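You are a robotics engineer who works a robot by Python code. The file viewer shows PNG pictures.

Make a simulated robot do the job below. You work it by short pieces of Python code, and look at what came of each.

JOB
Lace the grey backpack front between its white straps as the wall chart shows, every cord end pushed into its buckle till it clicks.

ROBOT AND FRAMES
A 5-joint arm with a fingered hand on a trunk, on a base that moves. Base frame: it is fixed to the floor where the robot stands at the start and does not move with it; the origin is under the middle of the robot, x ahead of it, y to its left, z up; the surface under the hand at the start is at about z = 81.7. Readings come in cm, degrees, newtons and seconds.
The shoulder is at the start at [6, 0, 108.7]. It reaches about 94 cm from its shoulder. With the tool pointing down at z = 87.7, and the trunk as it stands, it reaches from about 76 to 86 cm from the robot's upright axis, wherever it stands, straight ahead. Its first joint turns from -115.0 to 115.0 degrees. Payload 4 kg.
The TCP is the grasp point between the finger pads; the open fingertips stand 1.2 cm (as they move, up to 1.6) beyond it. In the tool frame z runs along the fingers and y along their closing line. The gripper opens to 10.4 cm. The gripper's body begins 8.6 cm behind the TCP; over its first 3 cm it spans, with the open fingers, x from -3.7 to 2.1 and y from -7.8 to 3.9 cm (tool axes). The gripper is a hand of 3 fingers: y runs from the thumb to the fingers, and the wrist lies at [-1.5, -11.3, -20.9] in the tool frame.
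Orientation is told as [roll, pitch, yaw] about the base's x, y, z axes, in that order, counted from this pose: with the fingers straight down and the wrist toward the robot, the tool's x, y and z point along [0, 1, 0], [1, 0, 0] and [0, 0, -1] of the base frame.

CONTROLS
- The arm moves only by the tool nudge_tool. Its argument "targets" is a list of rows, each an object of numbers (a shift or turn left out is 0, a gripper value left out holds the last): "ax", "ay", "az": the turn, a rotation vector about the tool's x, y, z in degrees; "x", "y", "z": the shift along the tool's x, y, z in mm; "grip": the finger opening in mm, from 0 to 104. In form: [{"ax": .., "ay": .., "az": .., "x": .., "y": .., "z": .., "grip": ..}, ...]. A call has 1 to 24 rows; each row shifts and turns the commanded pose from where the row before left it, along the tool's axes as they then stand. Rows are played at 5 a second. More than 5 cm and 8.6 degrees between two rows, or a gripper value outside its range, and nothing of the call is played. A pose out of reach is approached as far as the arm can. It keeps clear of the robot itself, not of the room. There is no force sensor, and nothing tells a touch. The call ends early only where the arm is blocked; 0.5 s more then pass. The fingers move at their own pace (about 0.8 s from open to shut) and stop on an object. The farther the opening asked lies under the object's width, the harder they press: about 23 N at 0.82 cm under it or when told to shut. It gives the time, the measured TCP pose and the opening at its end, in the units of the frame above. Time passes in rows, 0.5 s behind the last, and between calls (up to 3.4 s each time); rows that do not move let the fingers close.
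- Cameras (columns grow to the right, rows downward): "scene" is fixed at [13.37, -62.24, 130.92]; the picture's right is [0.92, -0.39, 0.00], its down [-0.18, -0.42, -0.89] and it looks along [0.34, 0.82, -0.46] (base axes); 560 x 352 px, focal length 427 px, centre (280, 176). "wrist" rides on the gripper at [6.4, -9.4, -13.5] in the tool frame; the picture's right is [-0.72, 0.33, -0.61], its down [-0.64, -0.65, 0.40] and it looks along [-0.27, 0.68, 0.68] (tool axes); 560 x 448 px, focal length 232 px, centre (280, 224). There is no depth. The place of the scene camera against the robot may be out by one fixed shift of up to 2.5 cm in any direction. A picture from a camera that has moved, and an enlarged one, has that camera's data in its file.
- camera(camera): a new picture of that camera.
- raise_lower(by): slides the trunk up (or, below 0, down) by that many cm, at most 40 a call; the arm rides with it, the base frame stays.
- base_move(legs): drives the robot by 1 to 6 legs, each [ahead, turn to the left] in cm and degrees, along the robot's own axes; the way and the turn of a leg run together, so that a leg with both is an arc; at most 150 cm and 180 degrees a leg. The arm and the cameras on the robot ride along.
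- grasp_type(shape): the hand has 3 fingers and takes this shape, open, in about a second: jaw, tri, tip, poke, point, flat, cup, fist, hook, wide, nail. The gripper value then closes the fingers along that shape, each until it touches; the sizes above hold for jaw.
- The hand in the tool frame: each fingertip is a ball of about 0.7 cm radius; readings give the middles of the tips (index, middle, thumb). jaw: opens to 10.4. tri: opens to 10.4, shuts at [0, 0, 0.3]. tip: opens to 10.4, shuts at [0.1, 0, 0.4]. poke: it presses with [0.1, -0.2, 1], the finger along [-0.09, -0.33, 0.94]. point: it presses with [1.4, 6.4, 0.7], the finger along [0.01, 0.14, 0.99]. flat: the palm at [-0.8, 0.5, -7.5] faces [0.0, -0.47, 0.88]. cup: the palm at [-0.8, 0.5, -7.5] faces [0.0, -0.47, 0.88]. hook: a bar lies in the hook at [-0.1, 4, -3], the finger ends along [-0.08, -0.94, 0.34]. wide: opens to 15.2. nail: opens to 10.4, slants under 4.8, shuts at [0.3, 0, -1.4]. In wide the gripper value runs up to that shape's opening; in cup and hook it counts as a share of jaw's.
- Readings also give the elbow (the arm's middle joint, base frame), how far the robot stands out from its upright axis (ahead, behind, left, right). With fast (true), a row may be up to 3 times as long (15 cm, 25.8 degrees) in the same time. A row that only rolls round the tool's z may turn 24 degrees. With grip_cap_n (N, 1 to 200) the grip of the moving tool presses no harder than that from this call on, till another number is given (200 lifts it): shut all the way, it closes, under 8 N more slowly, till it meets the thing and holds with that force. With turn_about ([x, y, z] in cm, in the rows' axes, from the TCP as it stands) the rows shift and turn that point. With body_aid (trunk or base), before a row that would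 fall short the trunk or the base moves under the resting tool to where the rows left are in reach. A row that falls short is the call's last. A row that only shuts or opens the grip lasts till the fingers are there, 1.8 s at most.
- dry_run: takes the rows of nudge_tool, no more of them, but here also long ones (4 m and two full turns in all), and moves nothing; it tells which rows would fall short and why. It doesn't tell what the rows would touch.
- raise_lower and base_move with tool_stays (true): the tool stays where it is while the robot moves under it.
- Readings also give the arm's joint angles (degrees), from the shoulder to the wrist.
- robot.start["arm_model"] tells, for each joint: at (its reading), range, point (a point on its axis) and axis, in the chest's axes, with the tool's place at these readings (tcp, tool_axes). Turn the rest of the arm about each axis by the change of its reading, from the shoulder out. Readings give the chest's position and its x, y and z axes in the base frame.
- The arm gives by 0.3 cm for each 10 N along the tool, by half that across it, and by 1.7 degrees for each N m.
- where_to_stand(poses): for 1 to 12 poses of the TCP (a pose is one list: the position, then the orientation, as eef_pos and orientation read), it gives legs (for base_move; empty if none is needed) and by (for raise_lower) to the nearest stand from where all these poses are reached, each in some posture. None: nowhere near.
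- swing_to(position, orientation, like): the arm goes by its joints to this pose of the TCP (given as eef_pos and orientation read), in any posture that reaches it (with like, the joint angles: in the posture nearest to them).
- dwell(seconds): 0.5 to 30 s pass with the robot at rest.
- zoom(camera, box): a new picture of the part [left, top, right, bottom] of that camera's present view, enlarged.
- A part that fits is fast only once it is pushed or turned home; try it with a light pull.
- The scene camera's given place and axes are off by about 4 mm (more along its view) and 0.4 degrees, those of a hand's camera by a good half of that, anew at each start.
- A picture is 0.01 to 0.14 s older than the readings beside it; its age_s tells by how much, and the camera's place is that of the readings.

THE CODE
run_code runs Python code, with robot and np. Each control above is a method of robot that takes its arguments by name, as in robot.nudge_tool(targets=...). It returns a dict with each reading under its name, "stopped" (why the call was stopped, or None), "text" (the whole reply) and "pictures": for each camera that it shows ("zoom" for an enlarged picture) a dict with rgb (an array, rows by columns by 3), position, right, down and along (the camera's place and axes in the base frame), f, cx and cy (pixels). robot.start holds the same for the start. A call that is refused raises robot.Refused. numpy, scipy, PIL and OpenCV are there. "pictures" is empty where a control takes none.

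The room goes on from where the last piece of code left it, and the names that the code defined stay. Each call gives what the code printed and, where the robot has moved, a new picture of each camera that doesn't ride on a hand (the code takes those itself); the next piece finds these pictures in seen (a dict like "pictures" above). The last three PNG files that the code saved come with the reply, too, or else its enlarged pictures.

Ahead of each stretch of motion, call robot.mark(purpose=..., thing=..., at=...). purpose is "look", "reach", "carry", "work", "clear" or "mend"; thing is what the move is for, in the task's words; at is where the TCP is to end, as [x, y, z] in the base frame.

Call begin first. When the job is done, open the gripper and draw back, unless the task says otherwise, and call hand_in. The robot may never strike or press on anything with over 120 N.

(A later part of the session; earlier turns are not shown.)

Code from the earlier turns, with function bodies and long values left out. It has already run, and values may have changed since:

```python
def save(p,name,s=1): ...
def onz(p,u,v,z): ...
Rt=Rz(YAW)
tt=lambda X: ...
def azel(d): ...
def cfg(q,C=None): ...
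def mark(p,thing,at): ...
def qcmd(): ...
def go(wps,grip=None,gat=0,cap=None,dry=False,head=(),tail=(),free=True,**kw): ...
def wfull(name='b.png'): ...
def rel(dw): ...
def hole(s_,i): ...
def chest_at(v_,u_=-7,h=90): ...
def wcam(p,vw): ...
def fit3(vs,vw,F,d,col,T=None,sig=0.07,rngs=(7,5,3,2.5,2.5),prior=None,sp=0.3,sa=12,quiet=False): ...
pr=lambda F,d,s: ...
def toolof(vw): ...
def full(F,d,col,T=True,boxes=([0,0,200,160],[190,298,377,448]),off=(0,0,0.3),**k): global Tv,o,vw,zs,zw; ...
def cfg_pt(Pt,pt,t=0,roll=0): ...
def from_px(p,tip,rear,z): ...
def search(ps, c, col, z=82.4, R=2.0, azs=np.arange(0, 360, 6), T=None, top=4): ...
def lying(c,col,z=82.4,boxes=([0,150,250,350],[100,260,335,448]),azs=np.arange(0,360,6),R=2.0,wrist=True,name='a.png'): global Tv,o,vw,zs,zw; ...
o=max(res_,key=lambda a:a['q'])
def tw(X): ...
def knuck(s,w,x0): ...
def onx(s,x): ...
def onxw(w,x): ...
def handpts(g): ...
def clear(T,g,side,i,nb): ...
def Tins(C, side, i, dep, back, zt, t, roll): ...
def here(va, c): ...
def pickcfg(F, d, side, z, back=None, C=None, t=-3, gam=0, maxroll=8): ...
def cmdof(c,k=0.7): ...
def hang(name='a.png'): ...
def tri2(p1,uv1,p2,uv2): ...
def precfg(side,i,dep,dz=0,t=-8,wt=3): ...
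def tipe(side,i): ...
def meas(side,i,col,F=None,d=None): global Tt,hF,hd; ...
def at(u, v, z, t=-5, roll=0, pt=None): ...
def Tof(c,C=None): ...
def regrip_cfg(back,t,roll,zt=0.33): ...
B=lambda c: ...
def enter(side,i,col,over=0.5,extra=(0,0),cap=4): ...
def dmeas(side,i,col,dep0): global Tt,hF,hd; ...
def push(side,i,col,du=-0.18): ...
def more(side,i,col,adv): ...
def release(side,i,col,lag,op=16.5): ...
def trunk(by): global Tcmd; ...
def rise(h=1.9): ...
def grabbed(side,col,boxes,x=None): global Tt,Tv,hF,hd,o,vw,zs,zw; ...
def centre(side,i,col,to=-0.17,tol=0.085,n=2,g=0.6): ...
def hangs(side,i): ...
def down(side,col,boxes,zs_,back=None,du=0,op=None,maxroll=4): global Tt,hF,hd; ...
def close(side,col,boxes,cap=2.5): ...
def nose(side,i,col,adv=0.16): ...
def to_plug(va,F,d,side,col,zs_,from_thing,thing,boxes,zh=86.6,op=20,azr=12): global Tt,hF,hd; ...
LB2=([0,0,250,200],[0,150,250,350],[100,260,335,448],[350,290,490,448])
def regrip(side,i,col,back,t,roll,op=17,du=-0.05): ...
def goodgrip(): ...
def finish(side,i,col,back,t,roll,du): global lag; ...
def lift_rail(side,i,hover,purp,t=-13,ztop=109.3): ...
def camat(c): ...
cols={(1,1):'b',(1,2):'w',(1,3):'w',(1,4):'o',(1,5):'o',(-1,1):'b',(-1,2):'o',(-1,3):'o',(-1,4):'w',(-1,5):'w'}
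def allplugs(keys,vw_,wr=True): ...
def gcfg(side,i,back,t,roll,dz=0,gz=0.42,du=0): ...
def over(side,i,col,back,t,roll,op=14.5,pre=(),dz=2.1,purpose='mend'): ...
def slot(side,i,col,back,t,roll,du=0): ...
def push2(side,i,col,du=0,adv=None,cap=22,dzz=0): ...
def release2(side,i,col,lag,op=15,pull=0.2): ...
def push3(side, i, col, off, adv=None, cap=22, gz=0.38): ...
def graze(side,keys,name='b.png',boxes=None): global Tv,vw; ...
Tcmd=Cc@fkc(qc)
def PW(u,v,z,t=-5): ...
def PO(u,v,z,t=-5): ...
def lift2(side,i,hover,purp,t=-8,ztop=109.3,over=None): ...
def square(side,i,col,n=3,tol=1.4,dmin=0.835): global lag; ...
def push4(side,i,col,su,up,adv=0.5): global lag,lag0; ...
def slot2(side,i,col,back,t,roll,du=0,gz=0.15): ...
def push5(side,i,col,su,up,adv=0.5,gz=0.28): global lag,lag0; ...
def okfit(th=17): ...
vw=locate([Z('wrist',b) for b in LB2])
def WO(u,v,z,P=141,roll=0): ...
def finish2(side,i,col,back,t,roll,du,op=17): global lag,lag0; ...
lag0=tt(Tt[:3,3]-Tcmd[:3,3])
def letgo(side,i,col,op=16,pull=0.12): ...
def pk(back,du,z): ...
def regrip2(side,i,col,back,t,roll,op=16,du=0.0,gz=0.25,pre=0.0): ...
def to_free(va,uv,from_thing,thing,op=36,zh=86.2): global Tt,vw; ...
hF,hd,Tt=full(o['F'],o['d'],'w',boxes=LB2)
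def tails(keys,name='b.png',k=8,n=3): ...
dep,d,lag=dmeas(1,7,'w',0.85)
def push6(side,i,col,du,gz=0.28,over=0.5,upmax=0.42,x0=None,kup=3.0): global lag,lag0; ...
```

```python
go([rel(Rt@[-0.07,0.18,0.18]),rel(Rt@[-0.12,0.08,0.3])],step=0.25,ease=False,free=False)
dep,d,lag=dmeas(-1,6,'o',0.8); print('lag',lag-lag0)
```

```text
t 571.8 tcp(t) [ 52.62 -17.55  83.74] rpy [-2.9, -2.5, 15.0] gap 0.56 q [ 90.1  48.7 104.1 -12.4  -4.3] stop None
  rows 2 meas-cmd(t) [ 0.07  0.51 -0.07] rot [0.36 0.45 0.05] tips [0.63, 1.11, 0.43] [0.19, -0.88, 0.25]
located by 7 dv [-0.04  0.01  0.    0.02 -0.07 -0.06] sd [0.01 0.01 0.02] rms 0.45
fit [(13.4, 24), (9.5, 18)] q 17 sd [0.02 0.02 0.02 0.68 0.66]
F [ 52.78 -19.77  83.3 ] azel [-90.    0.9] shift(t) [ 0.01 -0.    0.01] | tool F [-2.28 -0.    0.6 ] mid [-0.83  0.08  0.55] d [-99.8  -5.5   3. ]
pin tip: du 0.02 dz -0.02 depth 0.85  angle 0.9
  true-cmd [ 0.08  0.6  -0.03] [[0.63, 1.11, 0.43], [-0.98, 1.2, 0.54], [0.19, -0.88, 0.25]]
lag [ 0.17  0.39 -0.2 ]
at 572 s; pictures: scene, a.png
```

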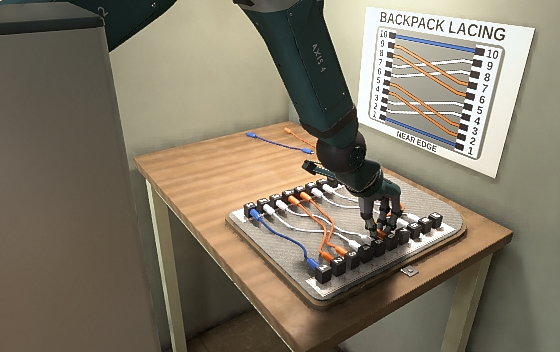

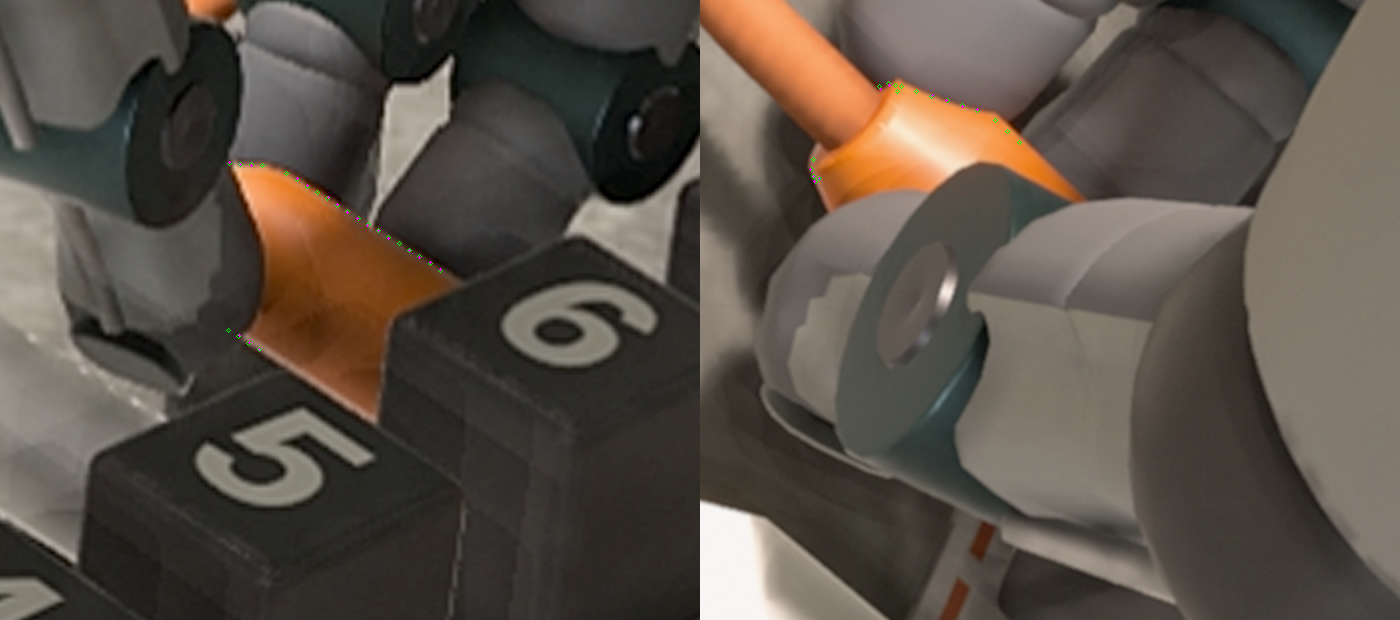

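```python
go([rel(Rt@[0.02,-0.14,0.03])],step=0.25,ease=False,free=False)
dep,d,lag=dmeas(-1,6,'o',0.85); print('lag',lag-lag0)
if dep>0.8 and np.degrees(np.hypot(d[0],d[2]))<1.8: print(letgo(-1,6,'o')); cols[(-1,6)]='o'
```

```text
t 572.3 tcp(t) [ 52.59 -17.54  83.79] rpy [-2.7, -2.4, 15.0] gap 0.53 q [ 90.2  48.5 104.2 -12.3  -4.3] stop None
  rows 1 meas-cmd(t) [ 0.02  0.69 -0.05] rot [ 0.46  0.58 -0.04] tips [0.63, 1.11, 0.43] [0.07, -0.86, 0.26]
located by 6 dv [ 0.1   0.   -0.06  0.05  0.01 -0.08] sd [0.01 0.01 0.02] rms 0.56
fit [(13.3, 23), (8.6, 21)] q 15 sd [0.02 0.02 0.02 0.73 0.69]
F [ 52.77 -19.77  83.31] azel [-90.   -0.2] shift(t) [0. 0. 0.] | tool F [-2.25  0.01  0.63] mid [-0.8   0.09  0.56] d [-99.7  -5.7   5. ]
pin tip: du 0.01 dz -0.02 depth 0.85  angle 0.2
  true-cmd [ 0.04  0.72 -0.01] [[0.63, 1.11, 0.43], [-0.98, 1.2, 0.54], [0.07, -0.86, 0.26]]
lag [ 0.13  0.51 -0.18]
t 574.2 tcp(t) [ 52.62 -17.44  83.96] rpy [-2.8, -2.8, 15.3] gap 1.69 q [ 90.1  48.4 104.3 -12.5  -4.4] stop None
  rows 4 meas-cmd(t) [-0.13  0.14  0.11] rot [0.08 0.47 0.29] tips [0.57, 1.59, 0.5] [-0.02, -1.63, 0.3]
located by 8 dv [ 0.09 -0.02  0.03 -0.02  0.04  0.09] sd [0.01 0.01 0.02] rms 0.50
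fit [(17.8, 32), (22.1, 42)] q 29 sd [0.02 0.02 0.02 0.57 0.59]
F [ 52.76 -19.76  83.33] azel [-89.3  -2.3] shift(t) [-0.01 -0.   -0.01] | tool F [-2.31 -0.06  0.84] mid [-0.87  0.02  0.71] d [-99.5  -4.9   8.7]
pin tip: du 0.01 dz -0.03 depth 0.84  angle 2.3
  true-cmd [-0.11  0.16  0.21] [[0.57, 1.59, 0.5], [-1.15, 1.45, 0.42], [-0.02, -1.63, 0.3]]
(np.float64(0.8371151601923938), array([ 0.01, -1.  , -0.04]), array([-0.11,  0.16,  0.21]))
at 574 s; pictures: scene, a.png
```

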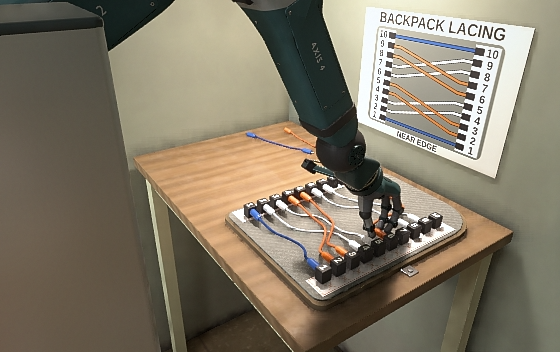

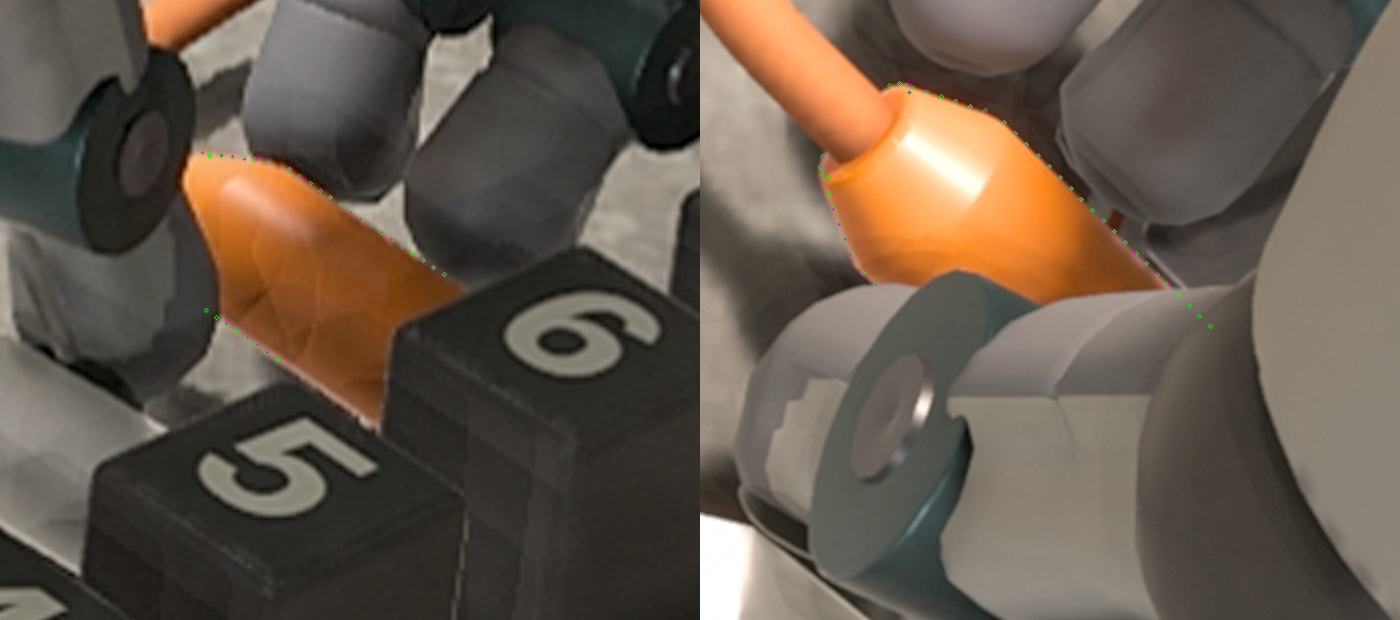

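```python
def letgo(side,i,col,op=16,pull=0.12):
    H,dH=hole(side,i); L=lag-lag0; e=tt(Tt[:3,3]+0.35*Tt[:3,2]-H)[0]-L[0]
    go([rel(Rt@[0,L[1]-side*pull,0.6*L[2]])],step=0.5,ease=False,free=False,tail=[dict(grip=op),dict(y=float(np.clip(-e*10*0.7,-3,3)))])
    return dmeas(side,i,col,0.85)
wfull()
```

```text
at 574 s; pictures: b.png
```

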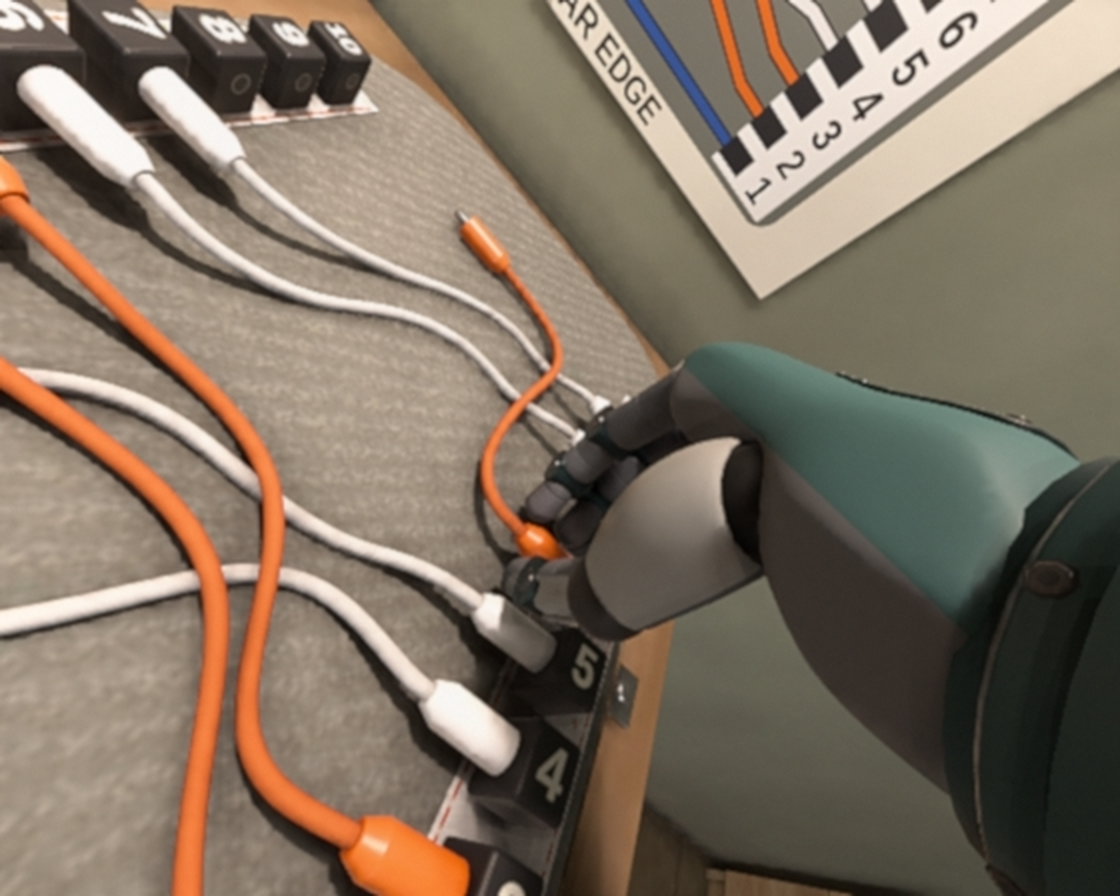

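```python
z=robot.zoom(camera='wrist',box=[200,85,290,157])['pictures']['zoom']; save(z,'b.png',1.5)
p=wcam(z,vw)
pw=wcam(robot.camera(camera='wrist')['pictures']['wrist'],vw)
Ff=onz(pw,468/2-0.25,225/2-0.25,82.4); Ft=onz(pw,503/2-0.25,268/2-0.25,82.4); d=(Ff-Ft)/np.linalg.norm(Ff-Ft); print(tt(Ff),tt(Ft),azel(tt(d)),np.linalg.norm(Ff-Ft))
oo=fit3([],[p],Ff,d,'o',T=Tt,sig=0.015,prior=lambda F,d,s:[d[2]/0.03,(F[2]-82.4)/0.03],quiet=True); print(tt(oo['F']),azel(tt(oo['d'])))
Ff,df=oo['F'].copy(),oo['d'].copy()
for v in (-20,-16,-12,-8,-4): 
    print(v,end=' '); pickcfg(Ff,df,1,82.96,C=chest_at(v),maxroll=4)
```

```text
[66.35 -5.62 82.4 ] [66.13 -8.49 82.4 ] (np.float64(85.59283700544897), np.float64(0.0)) 2.8743974245389574
[66.28 -5.65 82.43] (np.float64(88.23807210944719), np.float64(0.40097056909554635))
-20 pick roll 1 in-hand yaw 5.3 err 0.00
-16 pick roll 0 in-hand yaw 3.0 err 0.00
-12 pick roll 0 in-hand yaw -0.1 err 0.00
-8 pick roll 0 in-hand yaw -3.2 err 0.00
-4 pick roll -1 in-hand yaw -5.5 err 0.00
at 574 s; pictures: b.png
```

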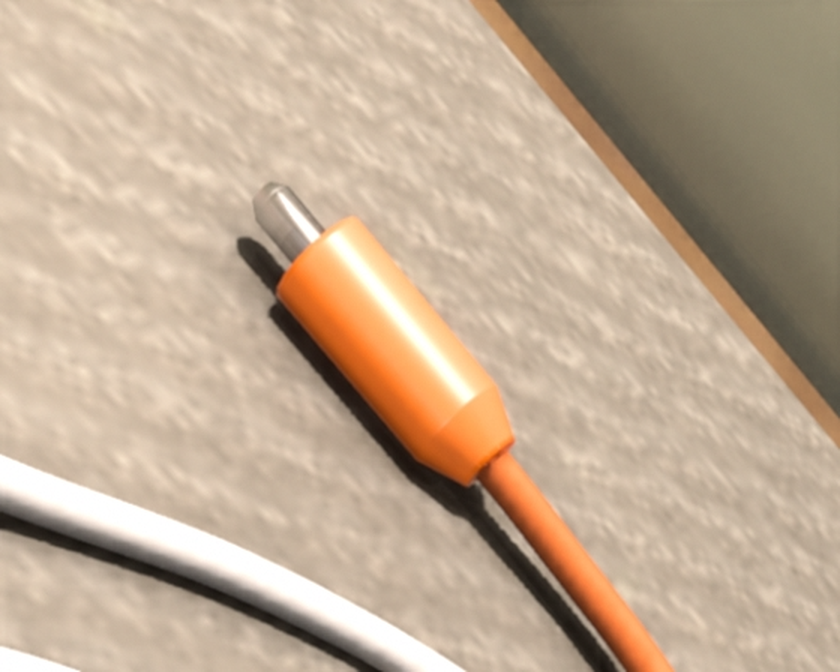

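```python
to_plug(-7.3,Ff,df,1,'o',82.96,'orange cord end in right buckle 6','orange cord end for left buckle 8',LB2)
```

```text
pick roll 0 in-hand yaw -3.8 err 0.00
t 576.1 tcp(t) [ 65.98 -24.01  86.88] rpy [0.2, -2.6, 6.3] gap 2.04 q [95.3 61.8 68.4 10.2  0.3] stop None
  rows 7 meas-cmd(t) [-0.05  0.18  0.28] rot [ 0.39  0.21 -0.05] tips [0.61, 1.76, 0.44] [-0.03, -1.78, 0.26]
base [-7.18 -7.73 90.  ] asked -7.3 0.0 meas-cmd [ 0.05  0.33 -0.02]
t 577.8 tcp(t) [66.05 -6.94 86.71] rpy [0.3, -2.7, 6.4] gap 2.04 q [95.3 61.7 68.6 10.   0.3] stop None
located by 7 dv [ 0.05 -0.08 -0.1  -0.07 -0.04  0.04] sd [0.01 0.01 0.01] rms 0.87
fit [(62.0, 96), (55.0, 100)]
F [66.34 -5.63 82.41] azel [87.5 -0. ] shift(t) [ 0.01 -0.01  0.01] | tool F [ 1.23 -0.12  4.36] mid [-0.22 -0.04  4.36] d [99.9 -5.4 -0. ]
at 578 s; pictures: scene, a.png
```

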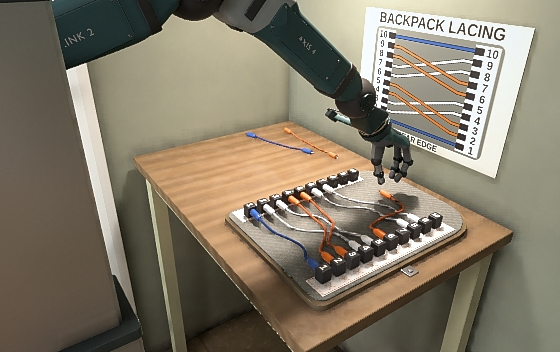

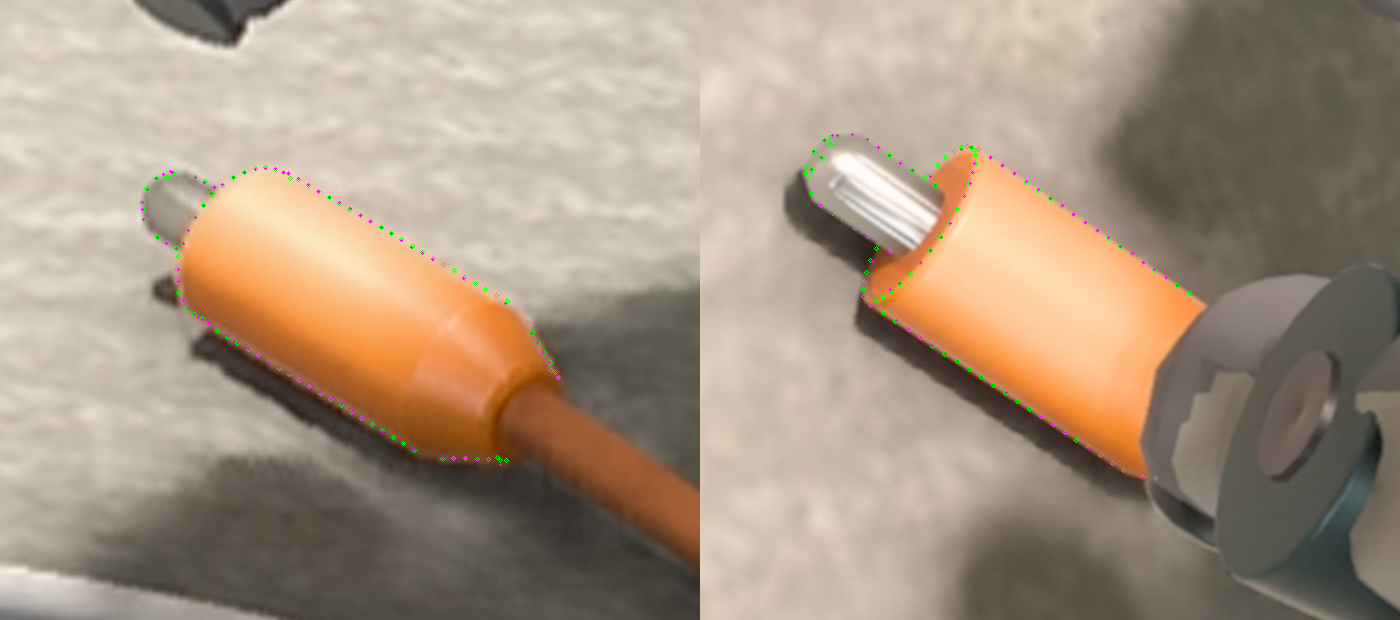

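```python
o_keep=o; vw_keep=vw
try:
    graze(1,[5,6,7],boxes=LB2); allplugs([(1,6),(1,7)],vw)
except Exception as ex: print('ex',ex)
o=o_keep
down(1,'o',LB2,82.94)
```

```text
located by 7 dv [ 0.05 -0.08 -0.1  -0.07 -0.04  0.04] sd [0.01 0.01 0.01] rms 0.87
cam [56.64  0.45 99.81]
fit [(34.0, 58), (0.0, 0)] q 25 sd [0.02 0.2  0.04 2.96 2.58]
(1, 6) w depth 0.937 [90.7  1. ]
fit [(44.0, 73), (26.8, 58)] q 51 sd [0.01 0.01 0.01 0.09 0.29]
(1, 7) w depth 0.875 [90.6  0.9]
pick roll 0 in-hand yaw -2.7 err 0.00
t 578.9 tcp(t) [66.35 -6.78 83.05] rpy [0.3, -2.6, 6.4] gap 2.07 q [95.1 66.5 66.   7.9  0.4] stop None
  rows 4 meas-cmd(t) [0.16 0.27 0.11] rot [0.39 0.32 0.17] tips [0.61, 1.76, 0.44] [-0.03, -1.78, 0.26]
located by 7 dv [ 0.11 -0.03 -0.12 -0.08 -0.09  0.07] sd [0.01 0.01 0.01] rms 0.94
fit [(29.4, 58), (55.2, 99)] q 61 sd [0.02 0.01 0.01 0.28 0.3 ]
F [66.34 -5.64 82.39] azel [87.1 -0.8] shift(t) [ 0.01 -0.01  0.  ] | tool F [ 1.09 -0.07  0.66] mid [-0.36 -0.    0.64] d [99.9 -4.7  1.4]
[66.27 -6.73 83.05] [66.18 -7.05 82.94] [[0.61, 1.76, 0.44], [-1.09, 1.73, 0.41], [-0.03, -1.78, 0.26]]
at 579 s; pictures: scene, b.png, a.png
```

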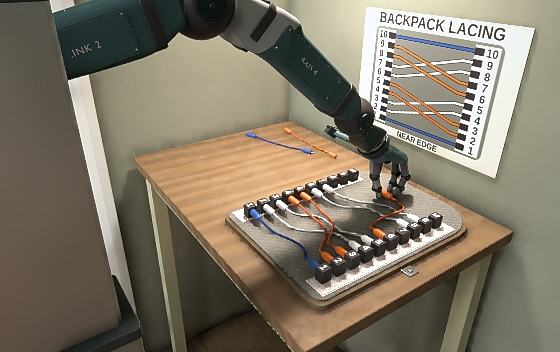

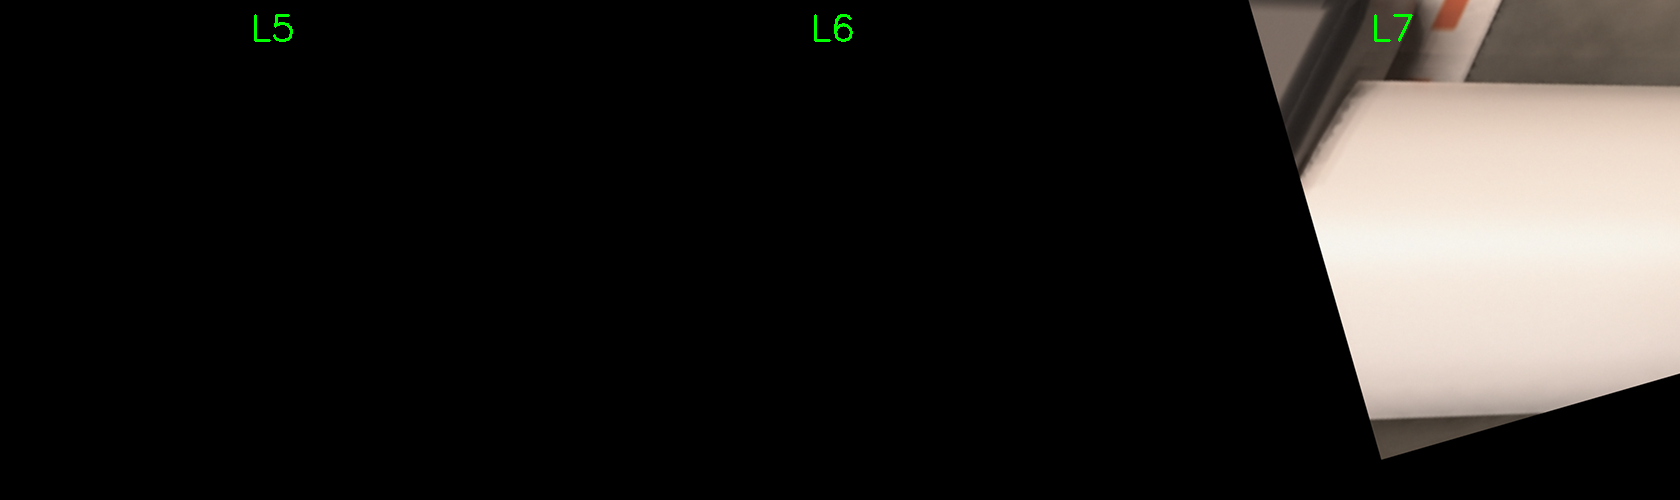

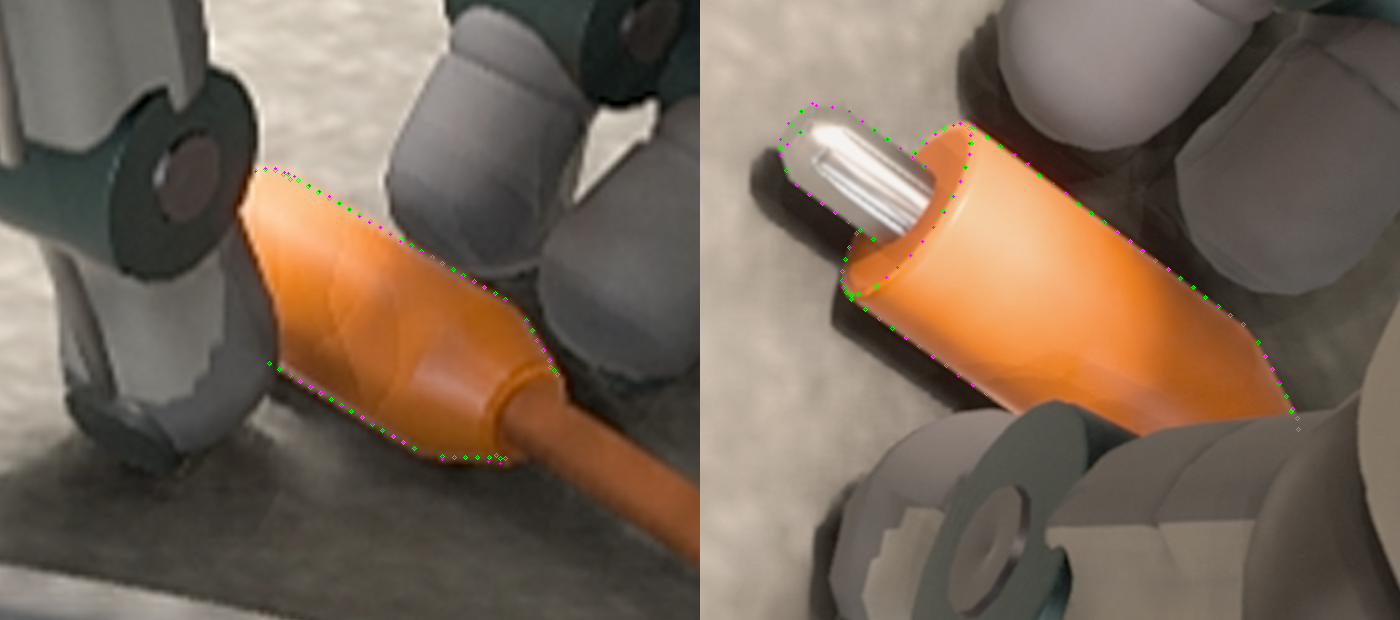

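```python
go([rel(Tt[:3,:3]@np.array([-0.18,0,0]))],step=0.6,ease=False,free=False,tail=[dict(grip=0)],cap=2.5); grabbed(1,'o',LB2,1.25); goodgrip()
```

```text
t 580.4 tcp(t) [66.19 -7.   83.01] rpy [0.3, -2.6, 6.3] gap 1.0 q [95.3 66.4 66.1  7.8  0.3] stop None
  rows 2 meas-cmd(t) [0.02 0.23 0.07] rot [0.39 0.32 0.13] tips [0.65, 1.11, 0.42] [0.05, -1.34, 0.27]
located by 7 dv [ 0.14 -0.03  0.03 -0.11 -0.06  0.09] sd [0.01 0.01 0.01] rms 0.94
fit [(27.7, 47), (45.9, 88)] q 53 sd [0.02 0.01 0.02 0.33 0.4 ]
fit [(26.9, 47), (44.5, 88)] q 51 sd [0.02 0.01 0.02 0.37 0.45]
fit [(27.8, 52), (24.7, 88)] q 31 sd [0.02 0.02 0.02 0.4  0.47]
F [66.25 -5.63 82.37] azel [86.4 -0.4] shift(t) [ 0.01 -0.    0.01] | tool F [ 1.28 -0.14  0.66] mid [-0.17 -0.09  0.65] d [99.9 -3.6  0.7]
[66.24 -6.92 83.03] [66.16 -7.23 82.94] [[0.65, 1.11, 0.42], [-1.16, 1.21, 0.41], [0.05, -1.34, 0.27]]
grip ok True
at 580 s; pictures: scene, a.png
```

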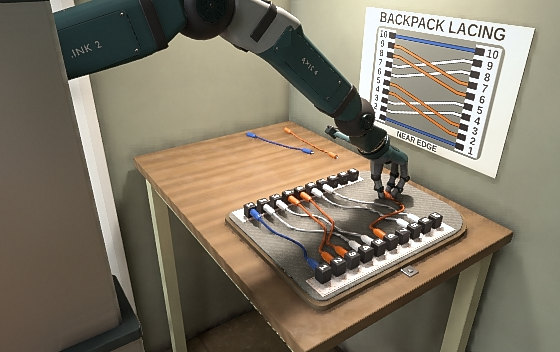

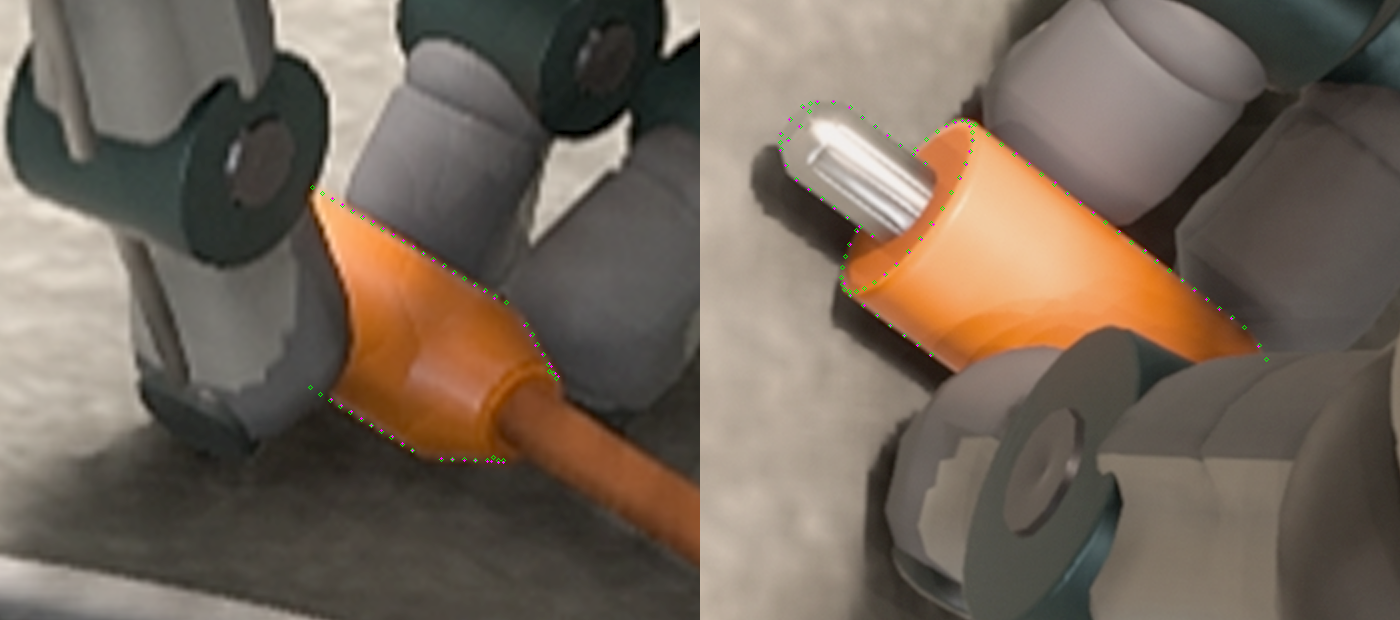

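```python
H,dH=hole(1,8); mark('carry','orange cord end to left buckle 8',H-2.6*dH+[0,0,0.7])
c6=precfg(1,8,-0.5,0,-2); print(precfg.m,tt(c6[:3]),c6[3:]); c6[:3]-=Rt@[0.03,0.1,0.05]
c0=cfg(qcmd()); 
def mixc(u,v,z,f):
    c=c0*(1-f)+c6*f; c[:3]=Rt@[u,v,z]; return c
W=[mixc(65.8,-7.0,84.4,0.1),mixc(62.2,-4.6,85.2,0.5),mixc(59.6,-2.0,84.6,0.9),c6]
go(W,step=1.5,free=False); meas(1,8,'o')
```

```text
0.9370658949309263 [59.23 -0.48 83.95] [140.98   1.98]
t 582.6 tcp(t) [59.31 -0.48 83.98] rpy [1.4, -1.8, 9.8] gap 0.91 q [90.3 55.5 87.5 -1.8  2.3] stop None
  rows 9 meas-cmd(t) [0.11 0.1  0.08] rot [0.2  0.15 0.06] tips [0.65, 1.11, 0.42] [0.05, -1.34, 0.27]
located by 13 dv [ 0.08  0.03 -0.06 -0.06  0.05 -0.05] sd [0.   0.01 0.01] rms 0.65
fit [(21.6, 49), (49.4, 87)] q 51 sd [0.02 0.01 0.02 0.29 0.36]
F [59.24  0.88 83.35] azel [89.7  0.8] shift(t) [ 0. -0.  0.] | tool F [ 1.26 -0.14  0.69] mid [-0.18 -0.1   0.67] d [99.9 -3.2  0.9]
pin tip: du 0.09 dz 0.04 depth -0.44  angle 0.8
  true-cmd [0.11 0.18 0.11] [[0.65, 1.11, 0.42], [-1.16, 1.21, 0.41], [0.05, -1.34, 0.27]]
at 583 s; pictures: scene, a.png
```

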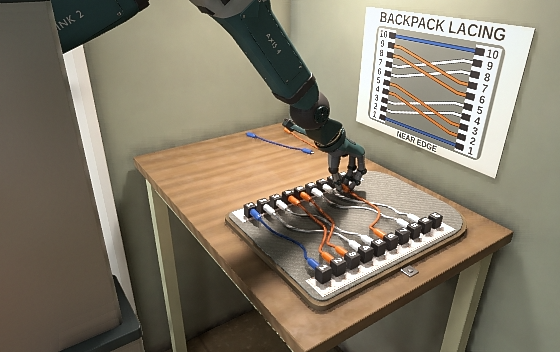

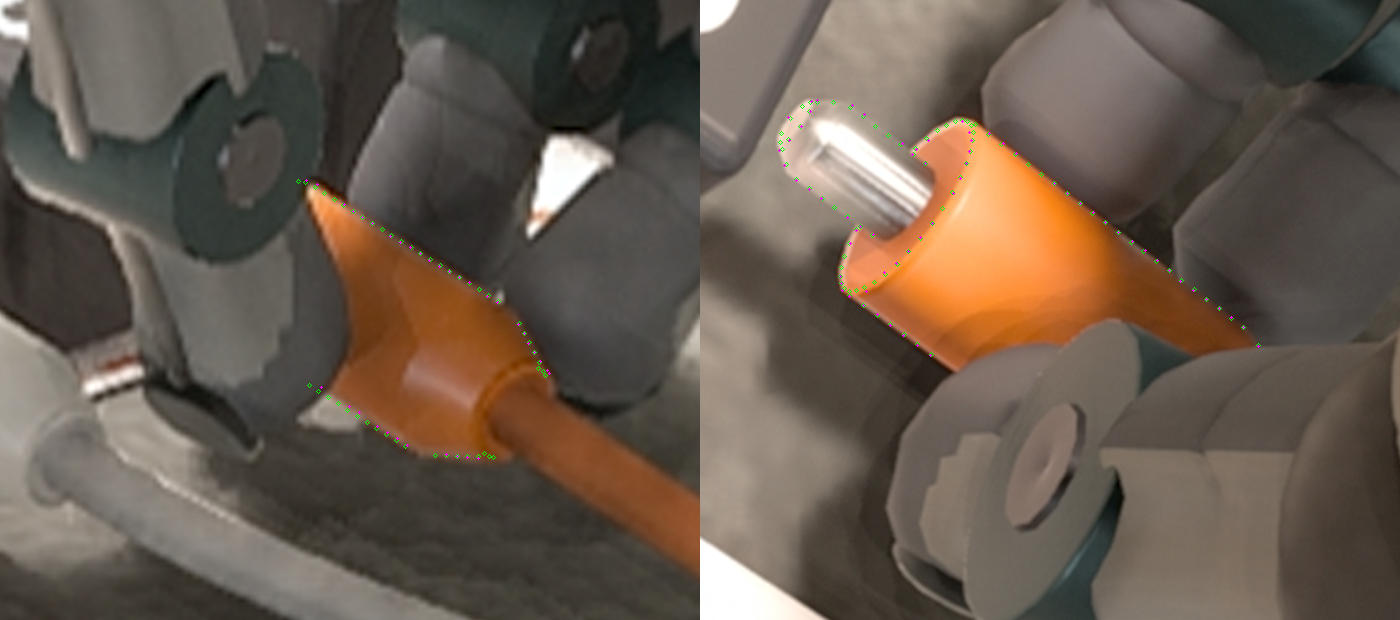

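```python
mark('work','orange cord end into left buckle 8',H-1.5*dH+[0,0,0.5])
if centre(1,8,'o',tol=0.08,g=0.8): enter(1,8,'o',over=0.42,cap=3.5)
```

```text
t 583.0 tcp(t) [59.2  -0.1  83.97] rpy [1.5, -1.7, 9.8] gap 0.91 q [90.1 55.4 87.7 -1.9  2.4] stop None
  rows 1 meas-cmd(t) [0.05 0.21 0.12] rot [0.29 0.24 0.29] tips [0.65, 1.11, 0.42] [0.05, -1.34, 0.27]
located by 13 dv [ 0.03 -0.04 -0.04 -0.    0.05 -0.02] sd [0.   0.01 0.01] rms 0.64
fit [(21.6, 50), (43.2, 74)] q 46 sd [0.02 0.01 0.02 0.27 0.32]
F [59.17  1.18 83.35] azel [89.4  0.3] shift(t) [ 0. -0. -0.] | tool F [ 1.25 -0.14  0.69] mid [-0.2  -0.1   0.66] d [100.   -2.4   2. ]
pin tip: du 0.03 dz 0.03 depth -0.14  angle 0.7
  true-cmd [0.1  0.22 0.16] [[0.65, 1.11, 0.42], [-1.16, 1.21, 0.41], [0.05, -1.34, 0.27]]
t 583.9 tcp(t) [59.2   0.4  83.88] rpy [1.5, -1.7, 10.3] gap 0.9 q [89.6 55.5 87.7 -1.9  2.4] stop None
  rows 3 meas-cmd(t) [0.09 0.15 0.05] rot [0.29 0.25 0.27] tips [0.55, 0.95, 0.39] [-0.06, -1.3, 0.36]
located by 12 dv [ 0.   -0.01 -0.15 -0.12 -0.08  0.07] sd [0.   0.01 0.01] rms 0.73
fit [(22.1, 50), (34.8, 64)] q 40 sd [0.02 0.01 0.02 0.35 0.42]
F [59.14  1.47 83.28] azel [88.8  0.8] shift(t) [-0.  0. -0.] | tool F [ 1.06 -0.12  0.71] mid [-0.39 -0.12  0.69] d [100.   -0.5   1.3]
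pin tip: du 0.01 dz -0.04 depth 0.15  angle 1.4
  true-cmd [0.11 0.15 0.13] [[0.55, 0.95, 0.39], [-1.07, 1.05, 0.42], [-0.06, -1.3, 0.36]]
at 584 s; pictures: scene, a.png
```

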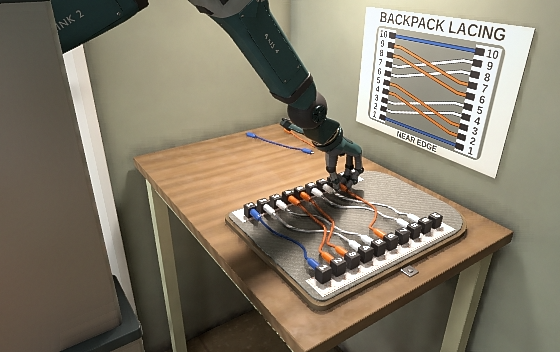

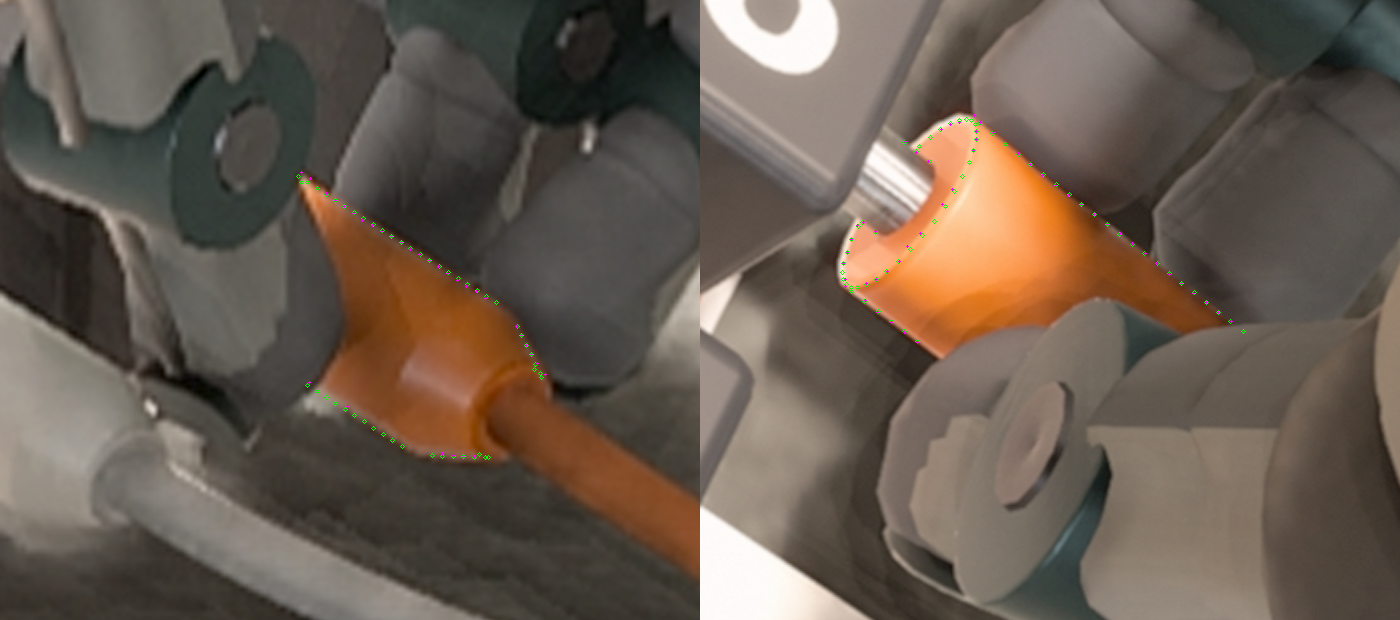

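```python
regrip2(1,8,'o',1.85,-1,1,pre=0.1)
```

```text
t 585.3 tcp(t) [59.29  0.72 83.96] rpy [1.6, -1.7, 10.4] gap 1.64 q [89.4 55.6 87.5 -1.8  2.6] stop None
  rows 3 meas-cmd(t) [0.18 0.38 0.1 ] rot [0.29 0.32 0.28] tips [0.63, 1.5, 0.36] [-0.07, -1.55, 0.33]
t 586.1 tcp(t) [59.07 -0.1  83.49] rpy [1.0, -0.6, 10.7] gap 1.69 q [90.  56.1 86.7 -0.5  1.4] stop None
  rows 3 meas-cmd(t) [0.05 0.28 0.08] rot [0.38 0.38 0.17] tips [0.63, 1.5, 0.36] [0.01, -1.64, 0.27]
located by 13 dv [-0.08  0.   -0.11 -0.06 -0.06 -0.03] sd [0.   0.   0.01] rms 0.66
fit [(22.8, 50), (41.7, 82)] q 45 sd [0.02 0.01 0.02 0.29 0.29]
F [59.17  1.5  83.18] azel [89.7  5.8] shift(t) [-0.  0. -0.] | tool F [ 1.58 -0.01  0.36] mid [0.13 0.01 0.49] d [99.6 -1.3 -8.7]
pin tip: du 0.02 dz -0.05 depth 0.17  angle 5.9
  true-cmd [0.12 0.29 0.12] [[0.63, 1.5, 0.36], [-1.06, 1.49, 0.48], [0.01, -1.64, 0.27]]
at 586 s; pictures: scene, a.png
```

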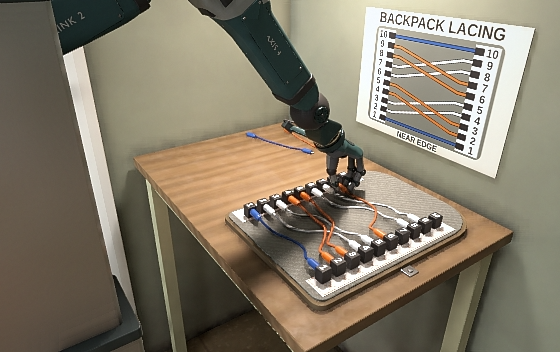

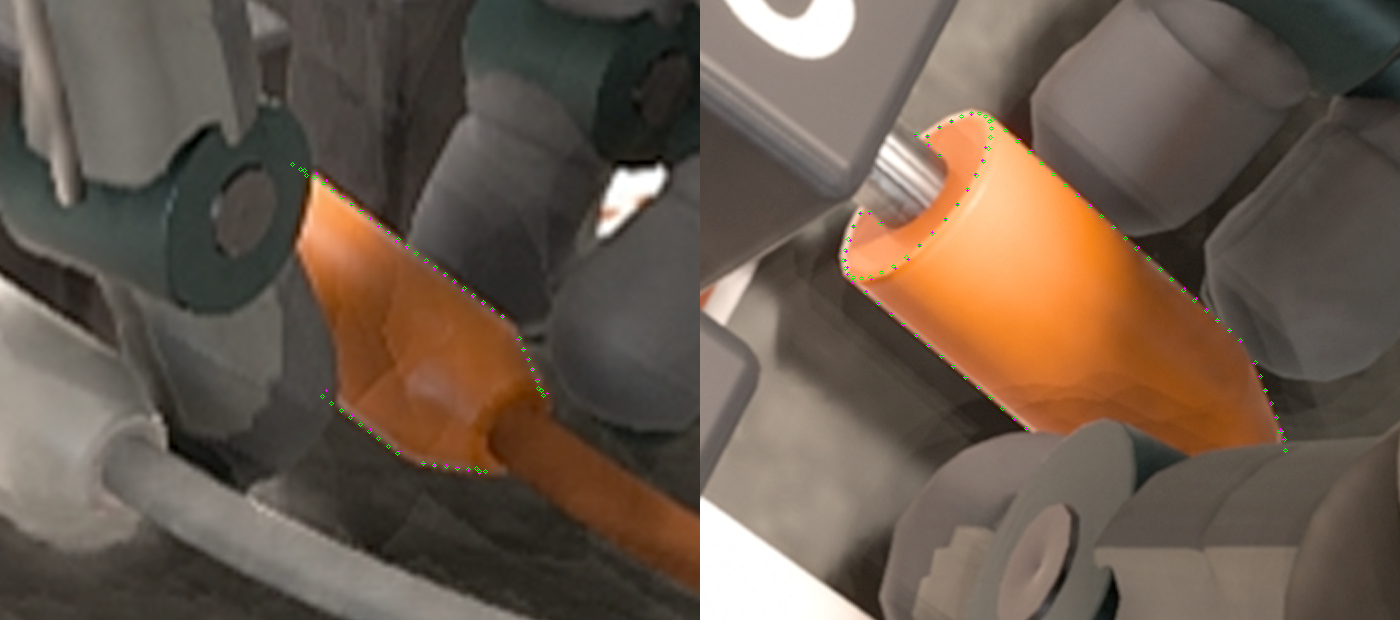

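```python
def push6(side,i,col,du,gz=0.28,over=0.5,up0=0.22,x0=None):
    global lag0,lag
    lag0=tt(Tt[:3,3]-Tcmd[:3,3]); dep=tipe(side,i)[1]; d=tt(o['d']); mid=hF-(1.6 if side>0 else 2.1)*hd
    e=tt(Tt[:3,:3]@np.array([0,mid[1]+0.05,mid[2]-gz])); h=np.array([e[0]*0.7,0 if x0 is None else hF[0]-x0,e[2]*0.9]); head=[]
    if np.abs(h).max()>0.07: go([rel(Rt@h)],step=0.45,ease=False,free=False,cap=22,tail=[dict(grip=0)])
    else: head=[dict(grip=0)]
    up=np.clip(d[2]*3.0+up0,-0.2,0.85); su=np.clip(d[0]*2.6,-0.25,0.25)+du; adv=0.86-dep+over
    go([rel(Rt@[su*0.8,side*0.25,up*0.8]),rel(Rt@[su,side*0.55,up]),rel(Rt@[su,side*adv,up])],step=0.28,ease=False,free=False,head=head,cap=22)
    dep,d,lag=dmeas(side,i,col,0.8); print('lag',lag-lag0); return dep
push6(1,8,'o',-0.18,x0=1.83)
```

```text
t 587.2 tcp(t) [59.21 -0.41 83.3 ] rpy [0.9, -0.6, 10.6] gap 0.71 q [90.2 56.5 86.4 -0.5  1.3] stop None
  rows 2 meas-cmd(t) [0.14 0.22 0.09] rot [0.38 0.28 0.05] tips [0.61, 1.09, 0.4] [0.1, -1.26, 0.26]
t 589.0 tcp(t) [58.93  0.26 83.61] rpy [0.7, -0.6, 11.4] gap 0.46 q [89.6 55.7 87.2 -0.4  1.2] stop None
  rows 6 meas-cmd(t) [ 0.03 -0.29 -0.12] rot [0.38 0.08 0.28] tips [0.42, 1.18, 0.59] [0.01, -1.04, 0.24]
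located by 13 dv [-0.    0.03 -0.05 -0.07 -0.06 -0.02] sd [0.   0.   0.01] rms 0.61
fit [(20.2, 34), (16.1, 31)] q 27 sd [0.02 0.02 0.02 0.6  0.65]
F [59.12  2.17 83.31] azel [86.8  0.4] shift(t) [-0.    0.   -0.01] | tool F [1.81 0.18 0.42] mid [0.37 0.11 0.41] d [99.9  4.7  0.6]
pin tip: du 0.02 dz -0.01 depth 0.85  angle 3.2
  true-cmd [ 0.02 -0.2  -0.03] [[0.42, 1.18, 0.59], [-1.21, 0.95, 0.37], [0.01, -1.04, 0.24]]
lag [-0.1  -0.5  -0.15]
at 589 s; pictures: scene, a.png
```

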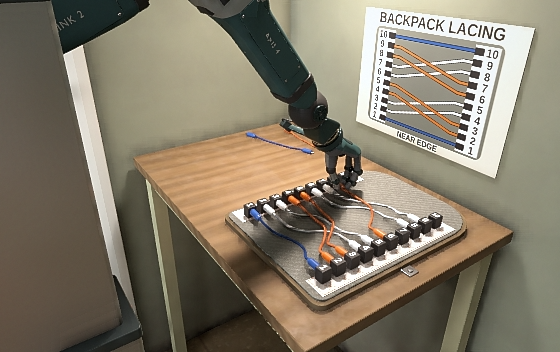

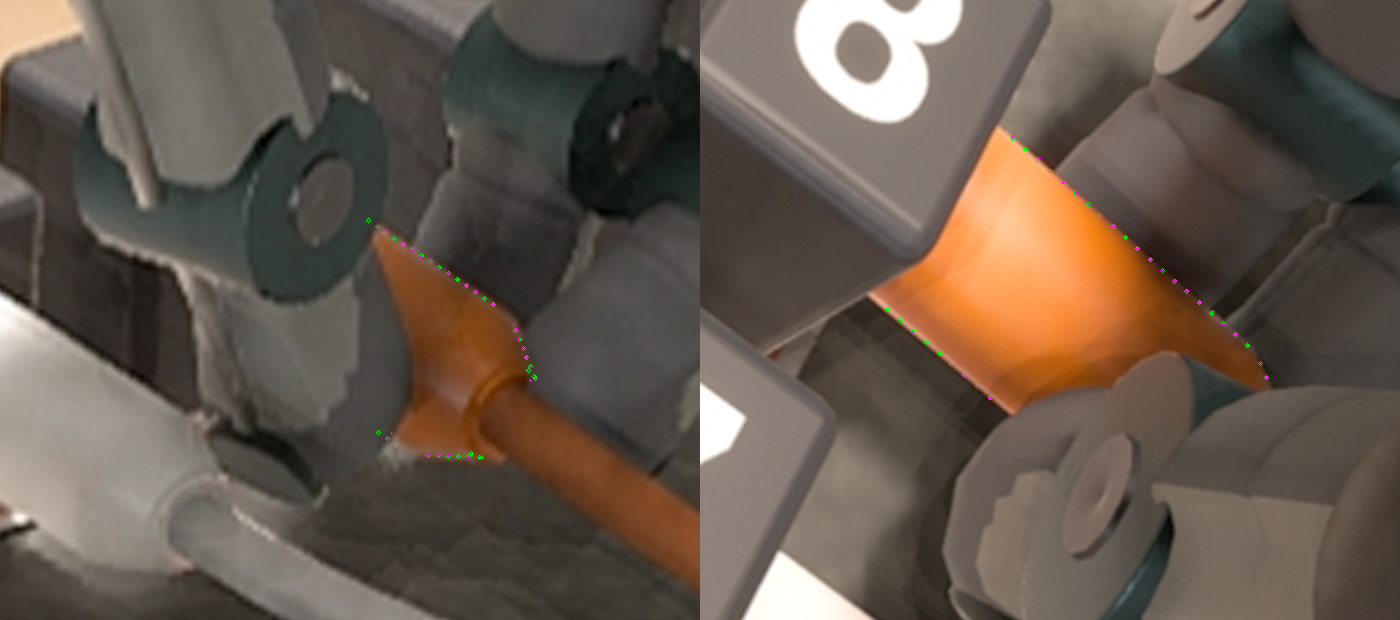

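```python
ok=square(1,8,'o',dmin=0.825); print(ok)
if ok: print(letgo(1,8,'o')); cols[(1,8)]='o'
```

```text
t 589.4 tcp(t) [59.03  0.45 83.72] rpy [0.8, -0.5, 11.4] gap 0.46 q [89.5 55.8 86.9 -0.1  1.2] stop None
  rows 1 meas-cmd(t) [-0.08 -0.09 -0.04] rot [0.48 0.13 0.31] tips [0.31, 1.12, 0.36] [-0.05, -1.0, 0.31]
located by 13 dv [ 0.08 -0.04 -0.04 -0.05 -0.01 -0.01] sd [0.   0.   0.01] rms 0.60
fit [(18.7, 33), (15.6, 29)] q 25 sd [0.02 0.02 0.02 0.6  0.65]
F [59.13  2.19 83.31] azel [88.2 -0.1] shift(t) [-0.    0.   -0.01] | tool F [1.73 0.1  0.44] mid [0.28 0.06 0.42] d [100.    2.5   1.5]
pin tip: du 0.01 dz -0.02 depth 0.87  angle 1.8
  true-cmd [-0.08 -0.09 -0.03] [[0.31, 1.12, 0.36], [-1.21, 0.95, 0.37], [-0.05, -1.0, 0.31]]
t 589.9 tcp(t) [59.06  0.46 83.7 ] rpy [0.8, -0.5, 11.5] gap 0.45 q [89.5 55.9 86.8 -0.1  1.2] stop None
  rows 1 meas-cmd(t) [-0.16 -0.08 -0.05] rot [0.48 0.12 0.22] tips [0.31, 1.12, 0.36] [-0.05, -1.0, 0.31]
located by 13 dv [ 0.08 -0.04 -0.04 -0.04 -0.01 -0.01] sd [0.   0.   0.01] rms 0.62
fit [(18.4, 33), (15.4, 29)] q 25 sd [0.02 0.02 0.02 0.6  0.65]
F [59.14  2.18 83.31] azel [88.5  0.1] shift(t) [-0.    0.   -0.01] | tool F [1.72 0.07 0.42] mid [0.27 0.04 0.4 ] d [100.    1.9   1.2]
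pin tip: du 0.01 dz -0.01 depth 0.86  angle 1.5
  true-cmd [-0.16 -0.08 -0.04] [[0.31, 1.12, 0.36], [-1.21, 0.95, 0.37], [-0.05, -1.0, 0.31]]
t 590.2 tcp(t) [59.02  0.44 83.63] rpy [0.7, -0.3, 11.4] gap 0.44 q [89.5 55.9 86.6  0.2  1.2] stop None
  rows 1 meas-cmd(t) [-0.29 -0.1  -0.12] rot [0.68 0.01 0.33] tips [0.31, 1.12, 0.36] [-0.07, -1.07, 0.29]
located by 13 dv [ 0.    0.01 -0.08 -0.03 -0.01 -0.06] sd [0.   0.   0.01] rms 0.60
fit [(18.3, 34), (14.6, 31)] q 23 sd [0.02 0.02 0.02 0.63 0.64]
F [59.16  2.18 83.32] azel [89.2 -0.1] shift(t) [-0.  0. -0.] | tool F [1.71 0.03 0.45] mid [0.26 0.02 0.43] d [100.    0.7   1.5]
pin tip: du 0.01 dz -0.01 depth 0.86  angle 0.8
  true-cmd [-0.2  -0.08 -0.01] [[0.31, 1.12, 0.36], [-1.21, 0.95, 0.37], [-0.07, -1.07, 0.29]]
True
t 591.8 tcp(t) [59.28  0.09 83.72] rpy [0.6, -0.6, 11.4] gap 1.68 q [89.8 55.9 86.5  0.   1. ] stop None
  rows 4 meas-cmd(t) [0.16 0.03 0.04] rot [ 0.38 -0.07 -0.11] tips [0.59, 1.49, 0.46] [-0.04, -1.59, 0.25]
located by 13 dv [-0.03  0.01 -0.03 -0.05  0.03 -0.07] sd [0.   0.   0.01] rms 0.59
fit [(19.9, 37), (20.2, 44)] q 28 sd [0.02 0.02 0.02 0.56 0.59]
F [59.19  2.13 83.3 ] azel [91.2  0.2] shift(t) [ 0. -0. -0.] | tool F [ 1.99 -0.09  0.51] mid [ 0.54 -0.04  0.5 ] d [99.9 -3.2  0.8]
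pin tip: du 0.01 dz -0.02 depth 0.81  angle 1.2
  true-cmd [0.13 0.09 0.12] [[0.59, 1.49, 0.46], [-1.08, 1.52, 0.33], [-0.04, -1.59, 0.25]]
(np.float64(0.8112403187049507), array([-0.02,  1.  ,  0.  ]), array([0.13, 0.09, 0.12]))
at 592 s; pictures: scene, a.png
```

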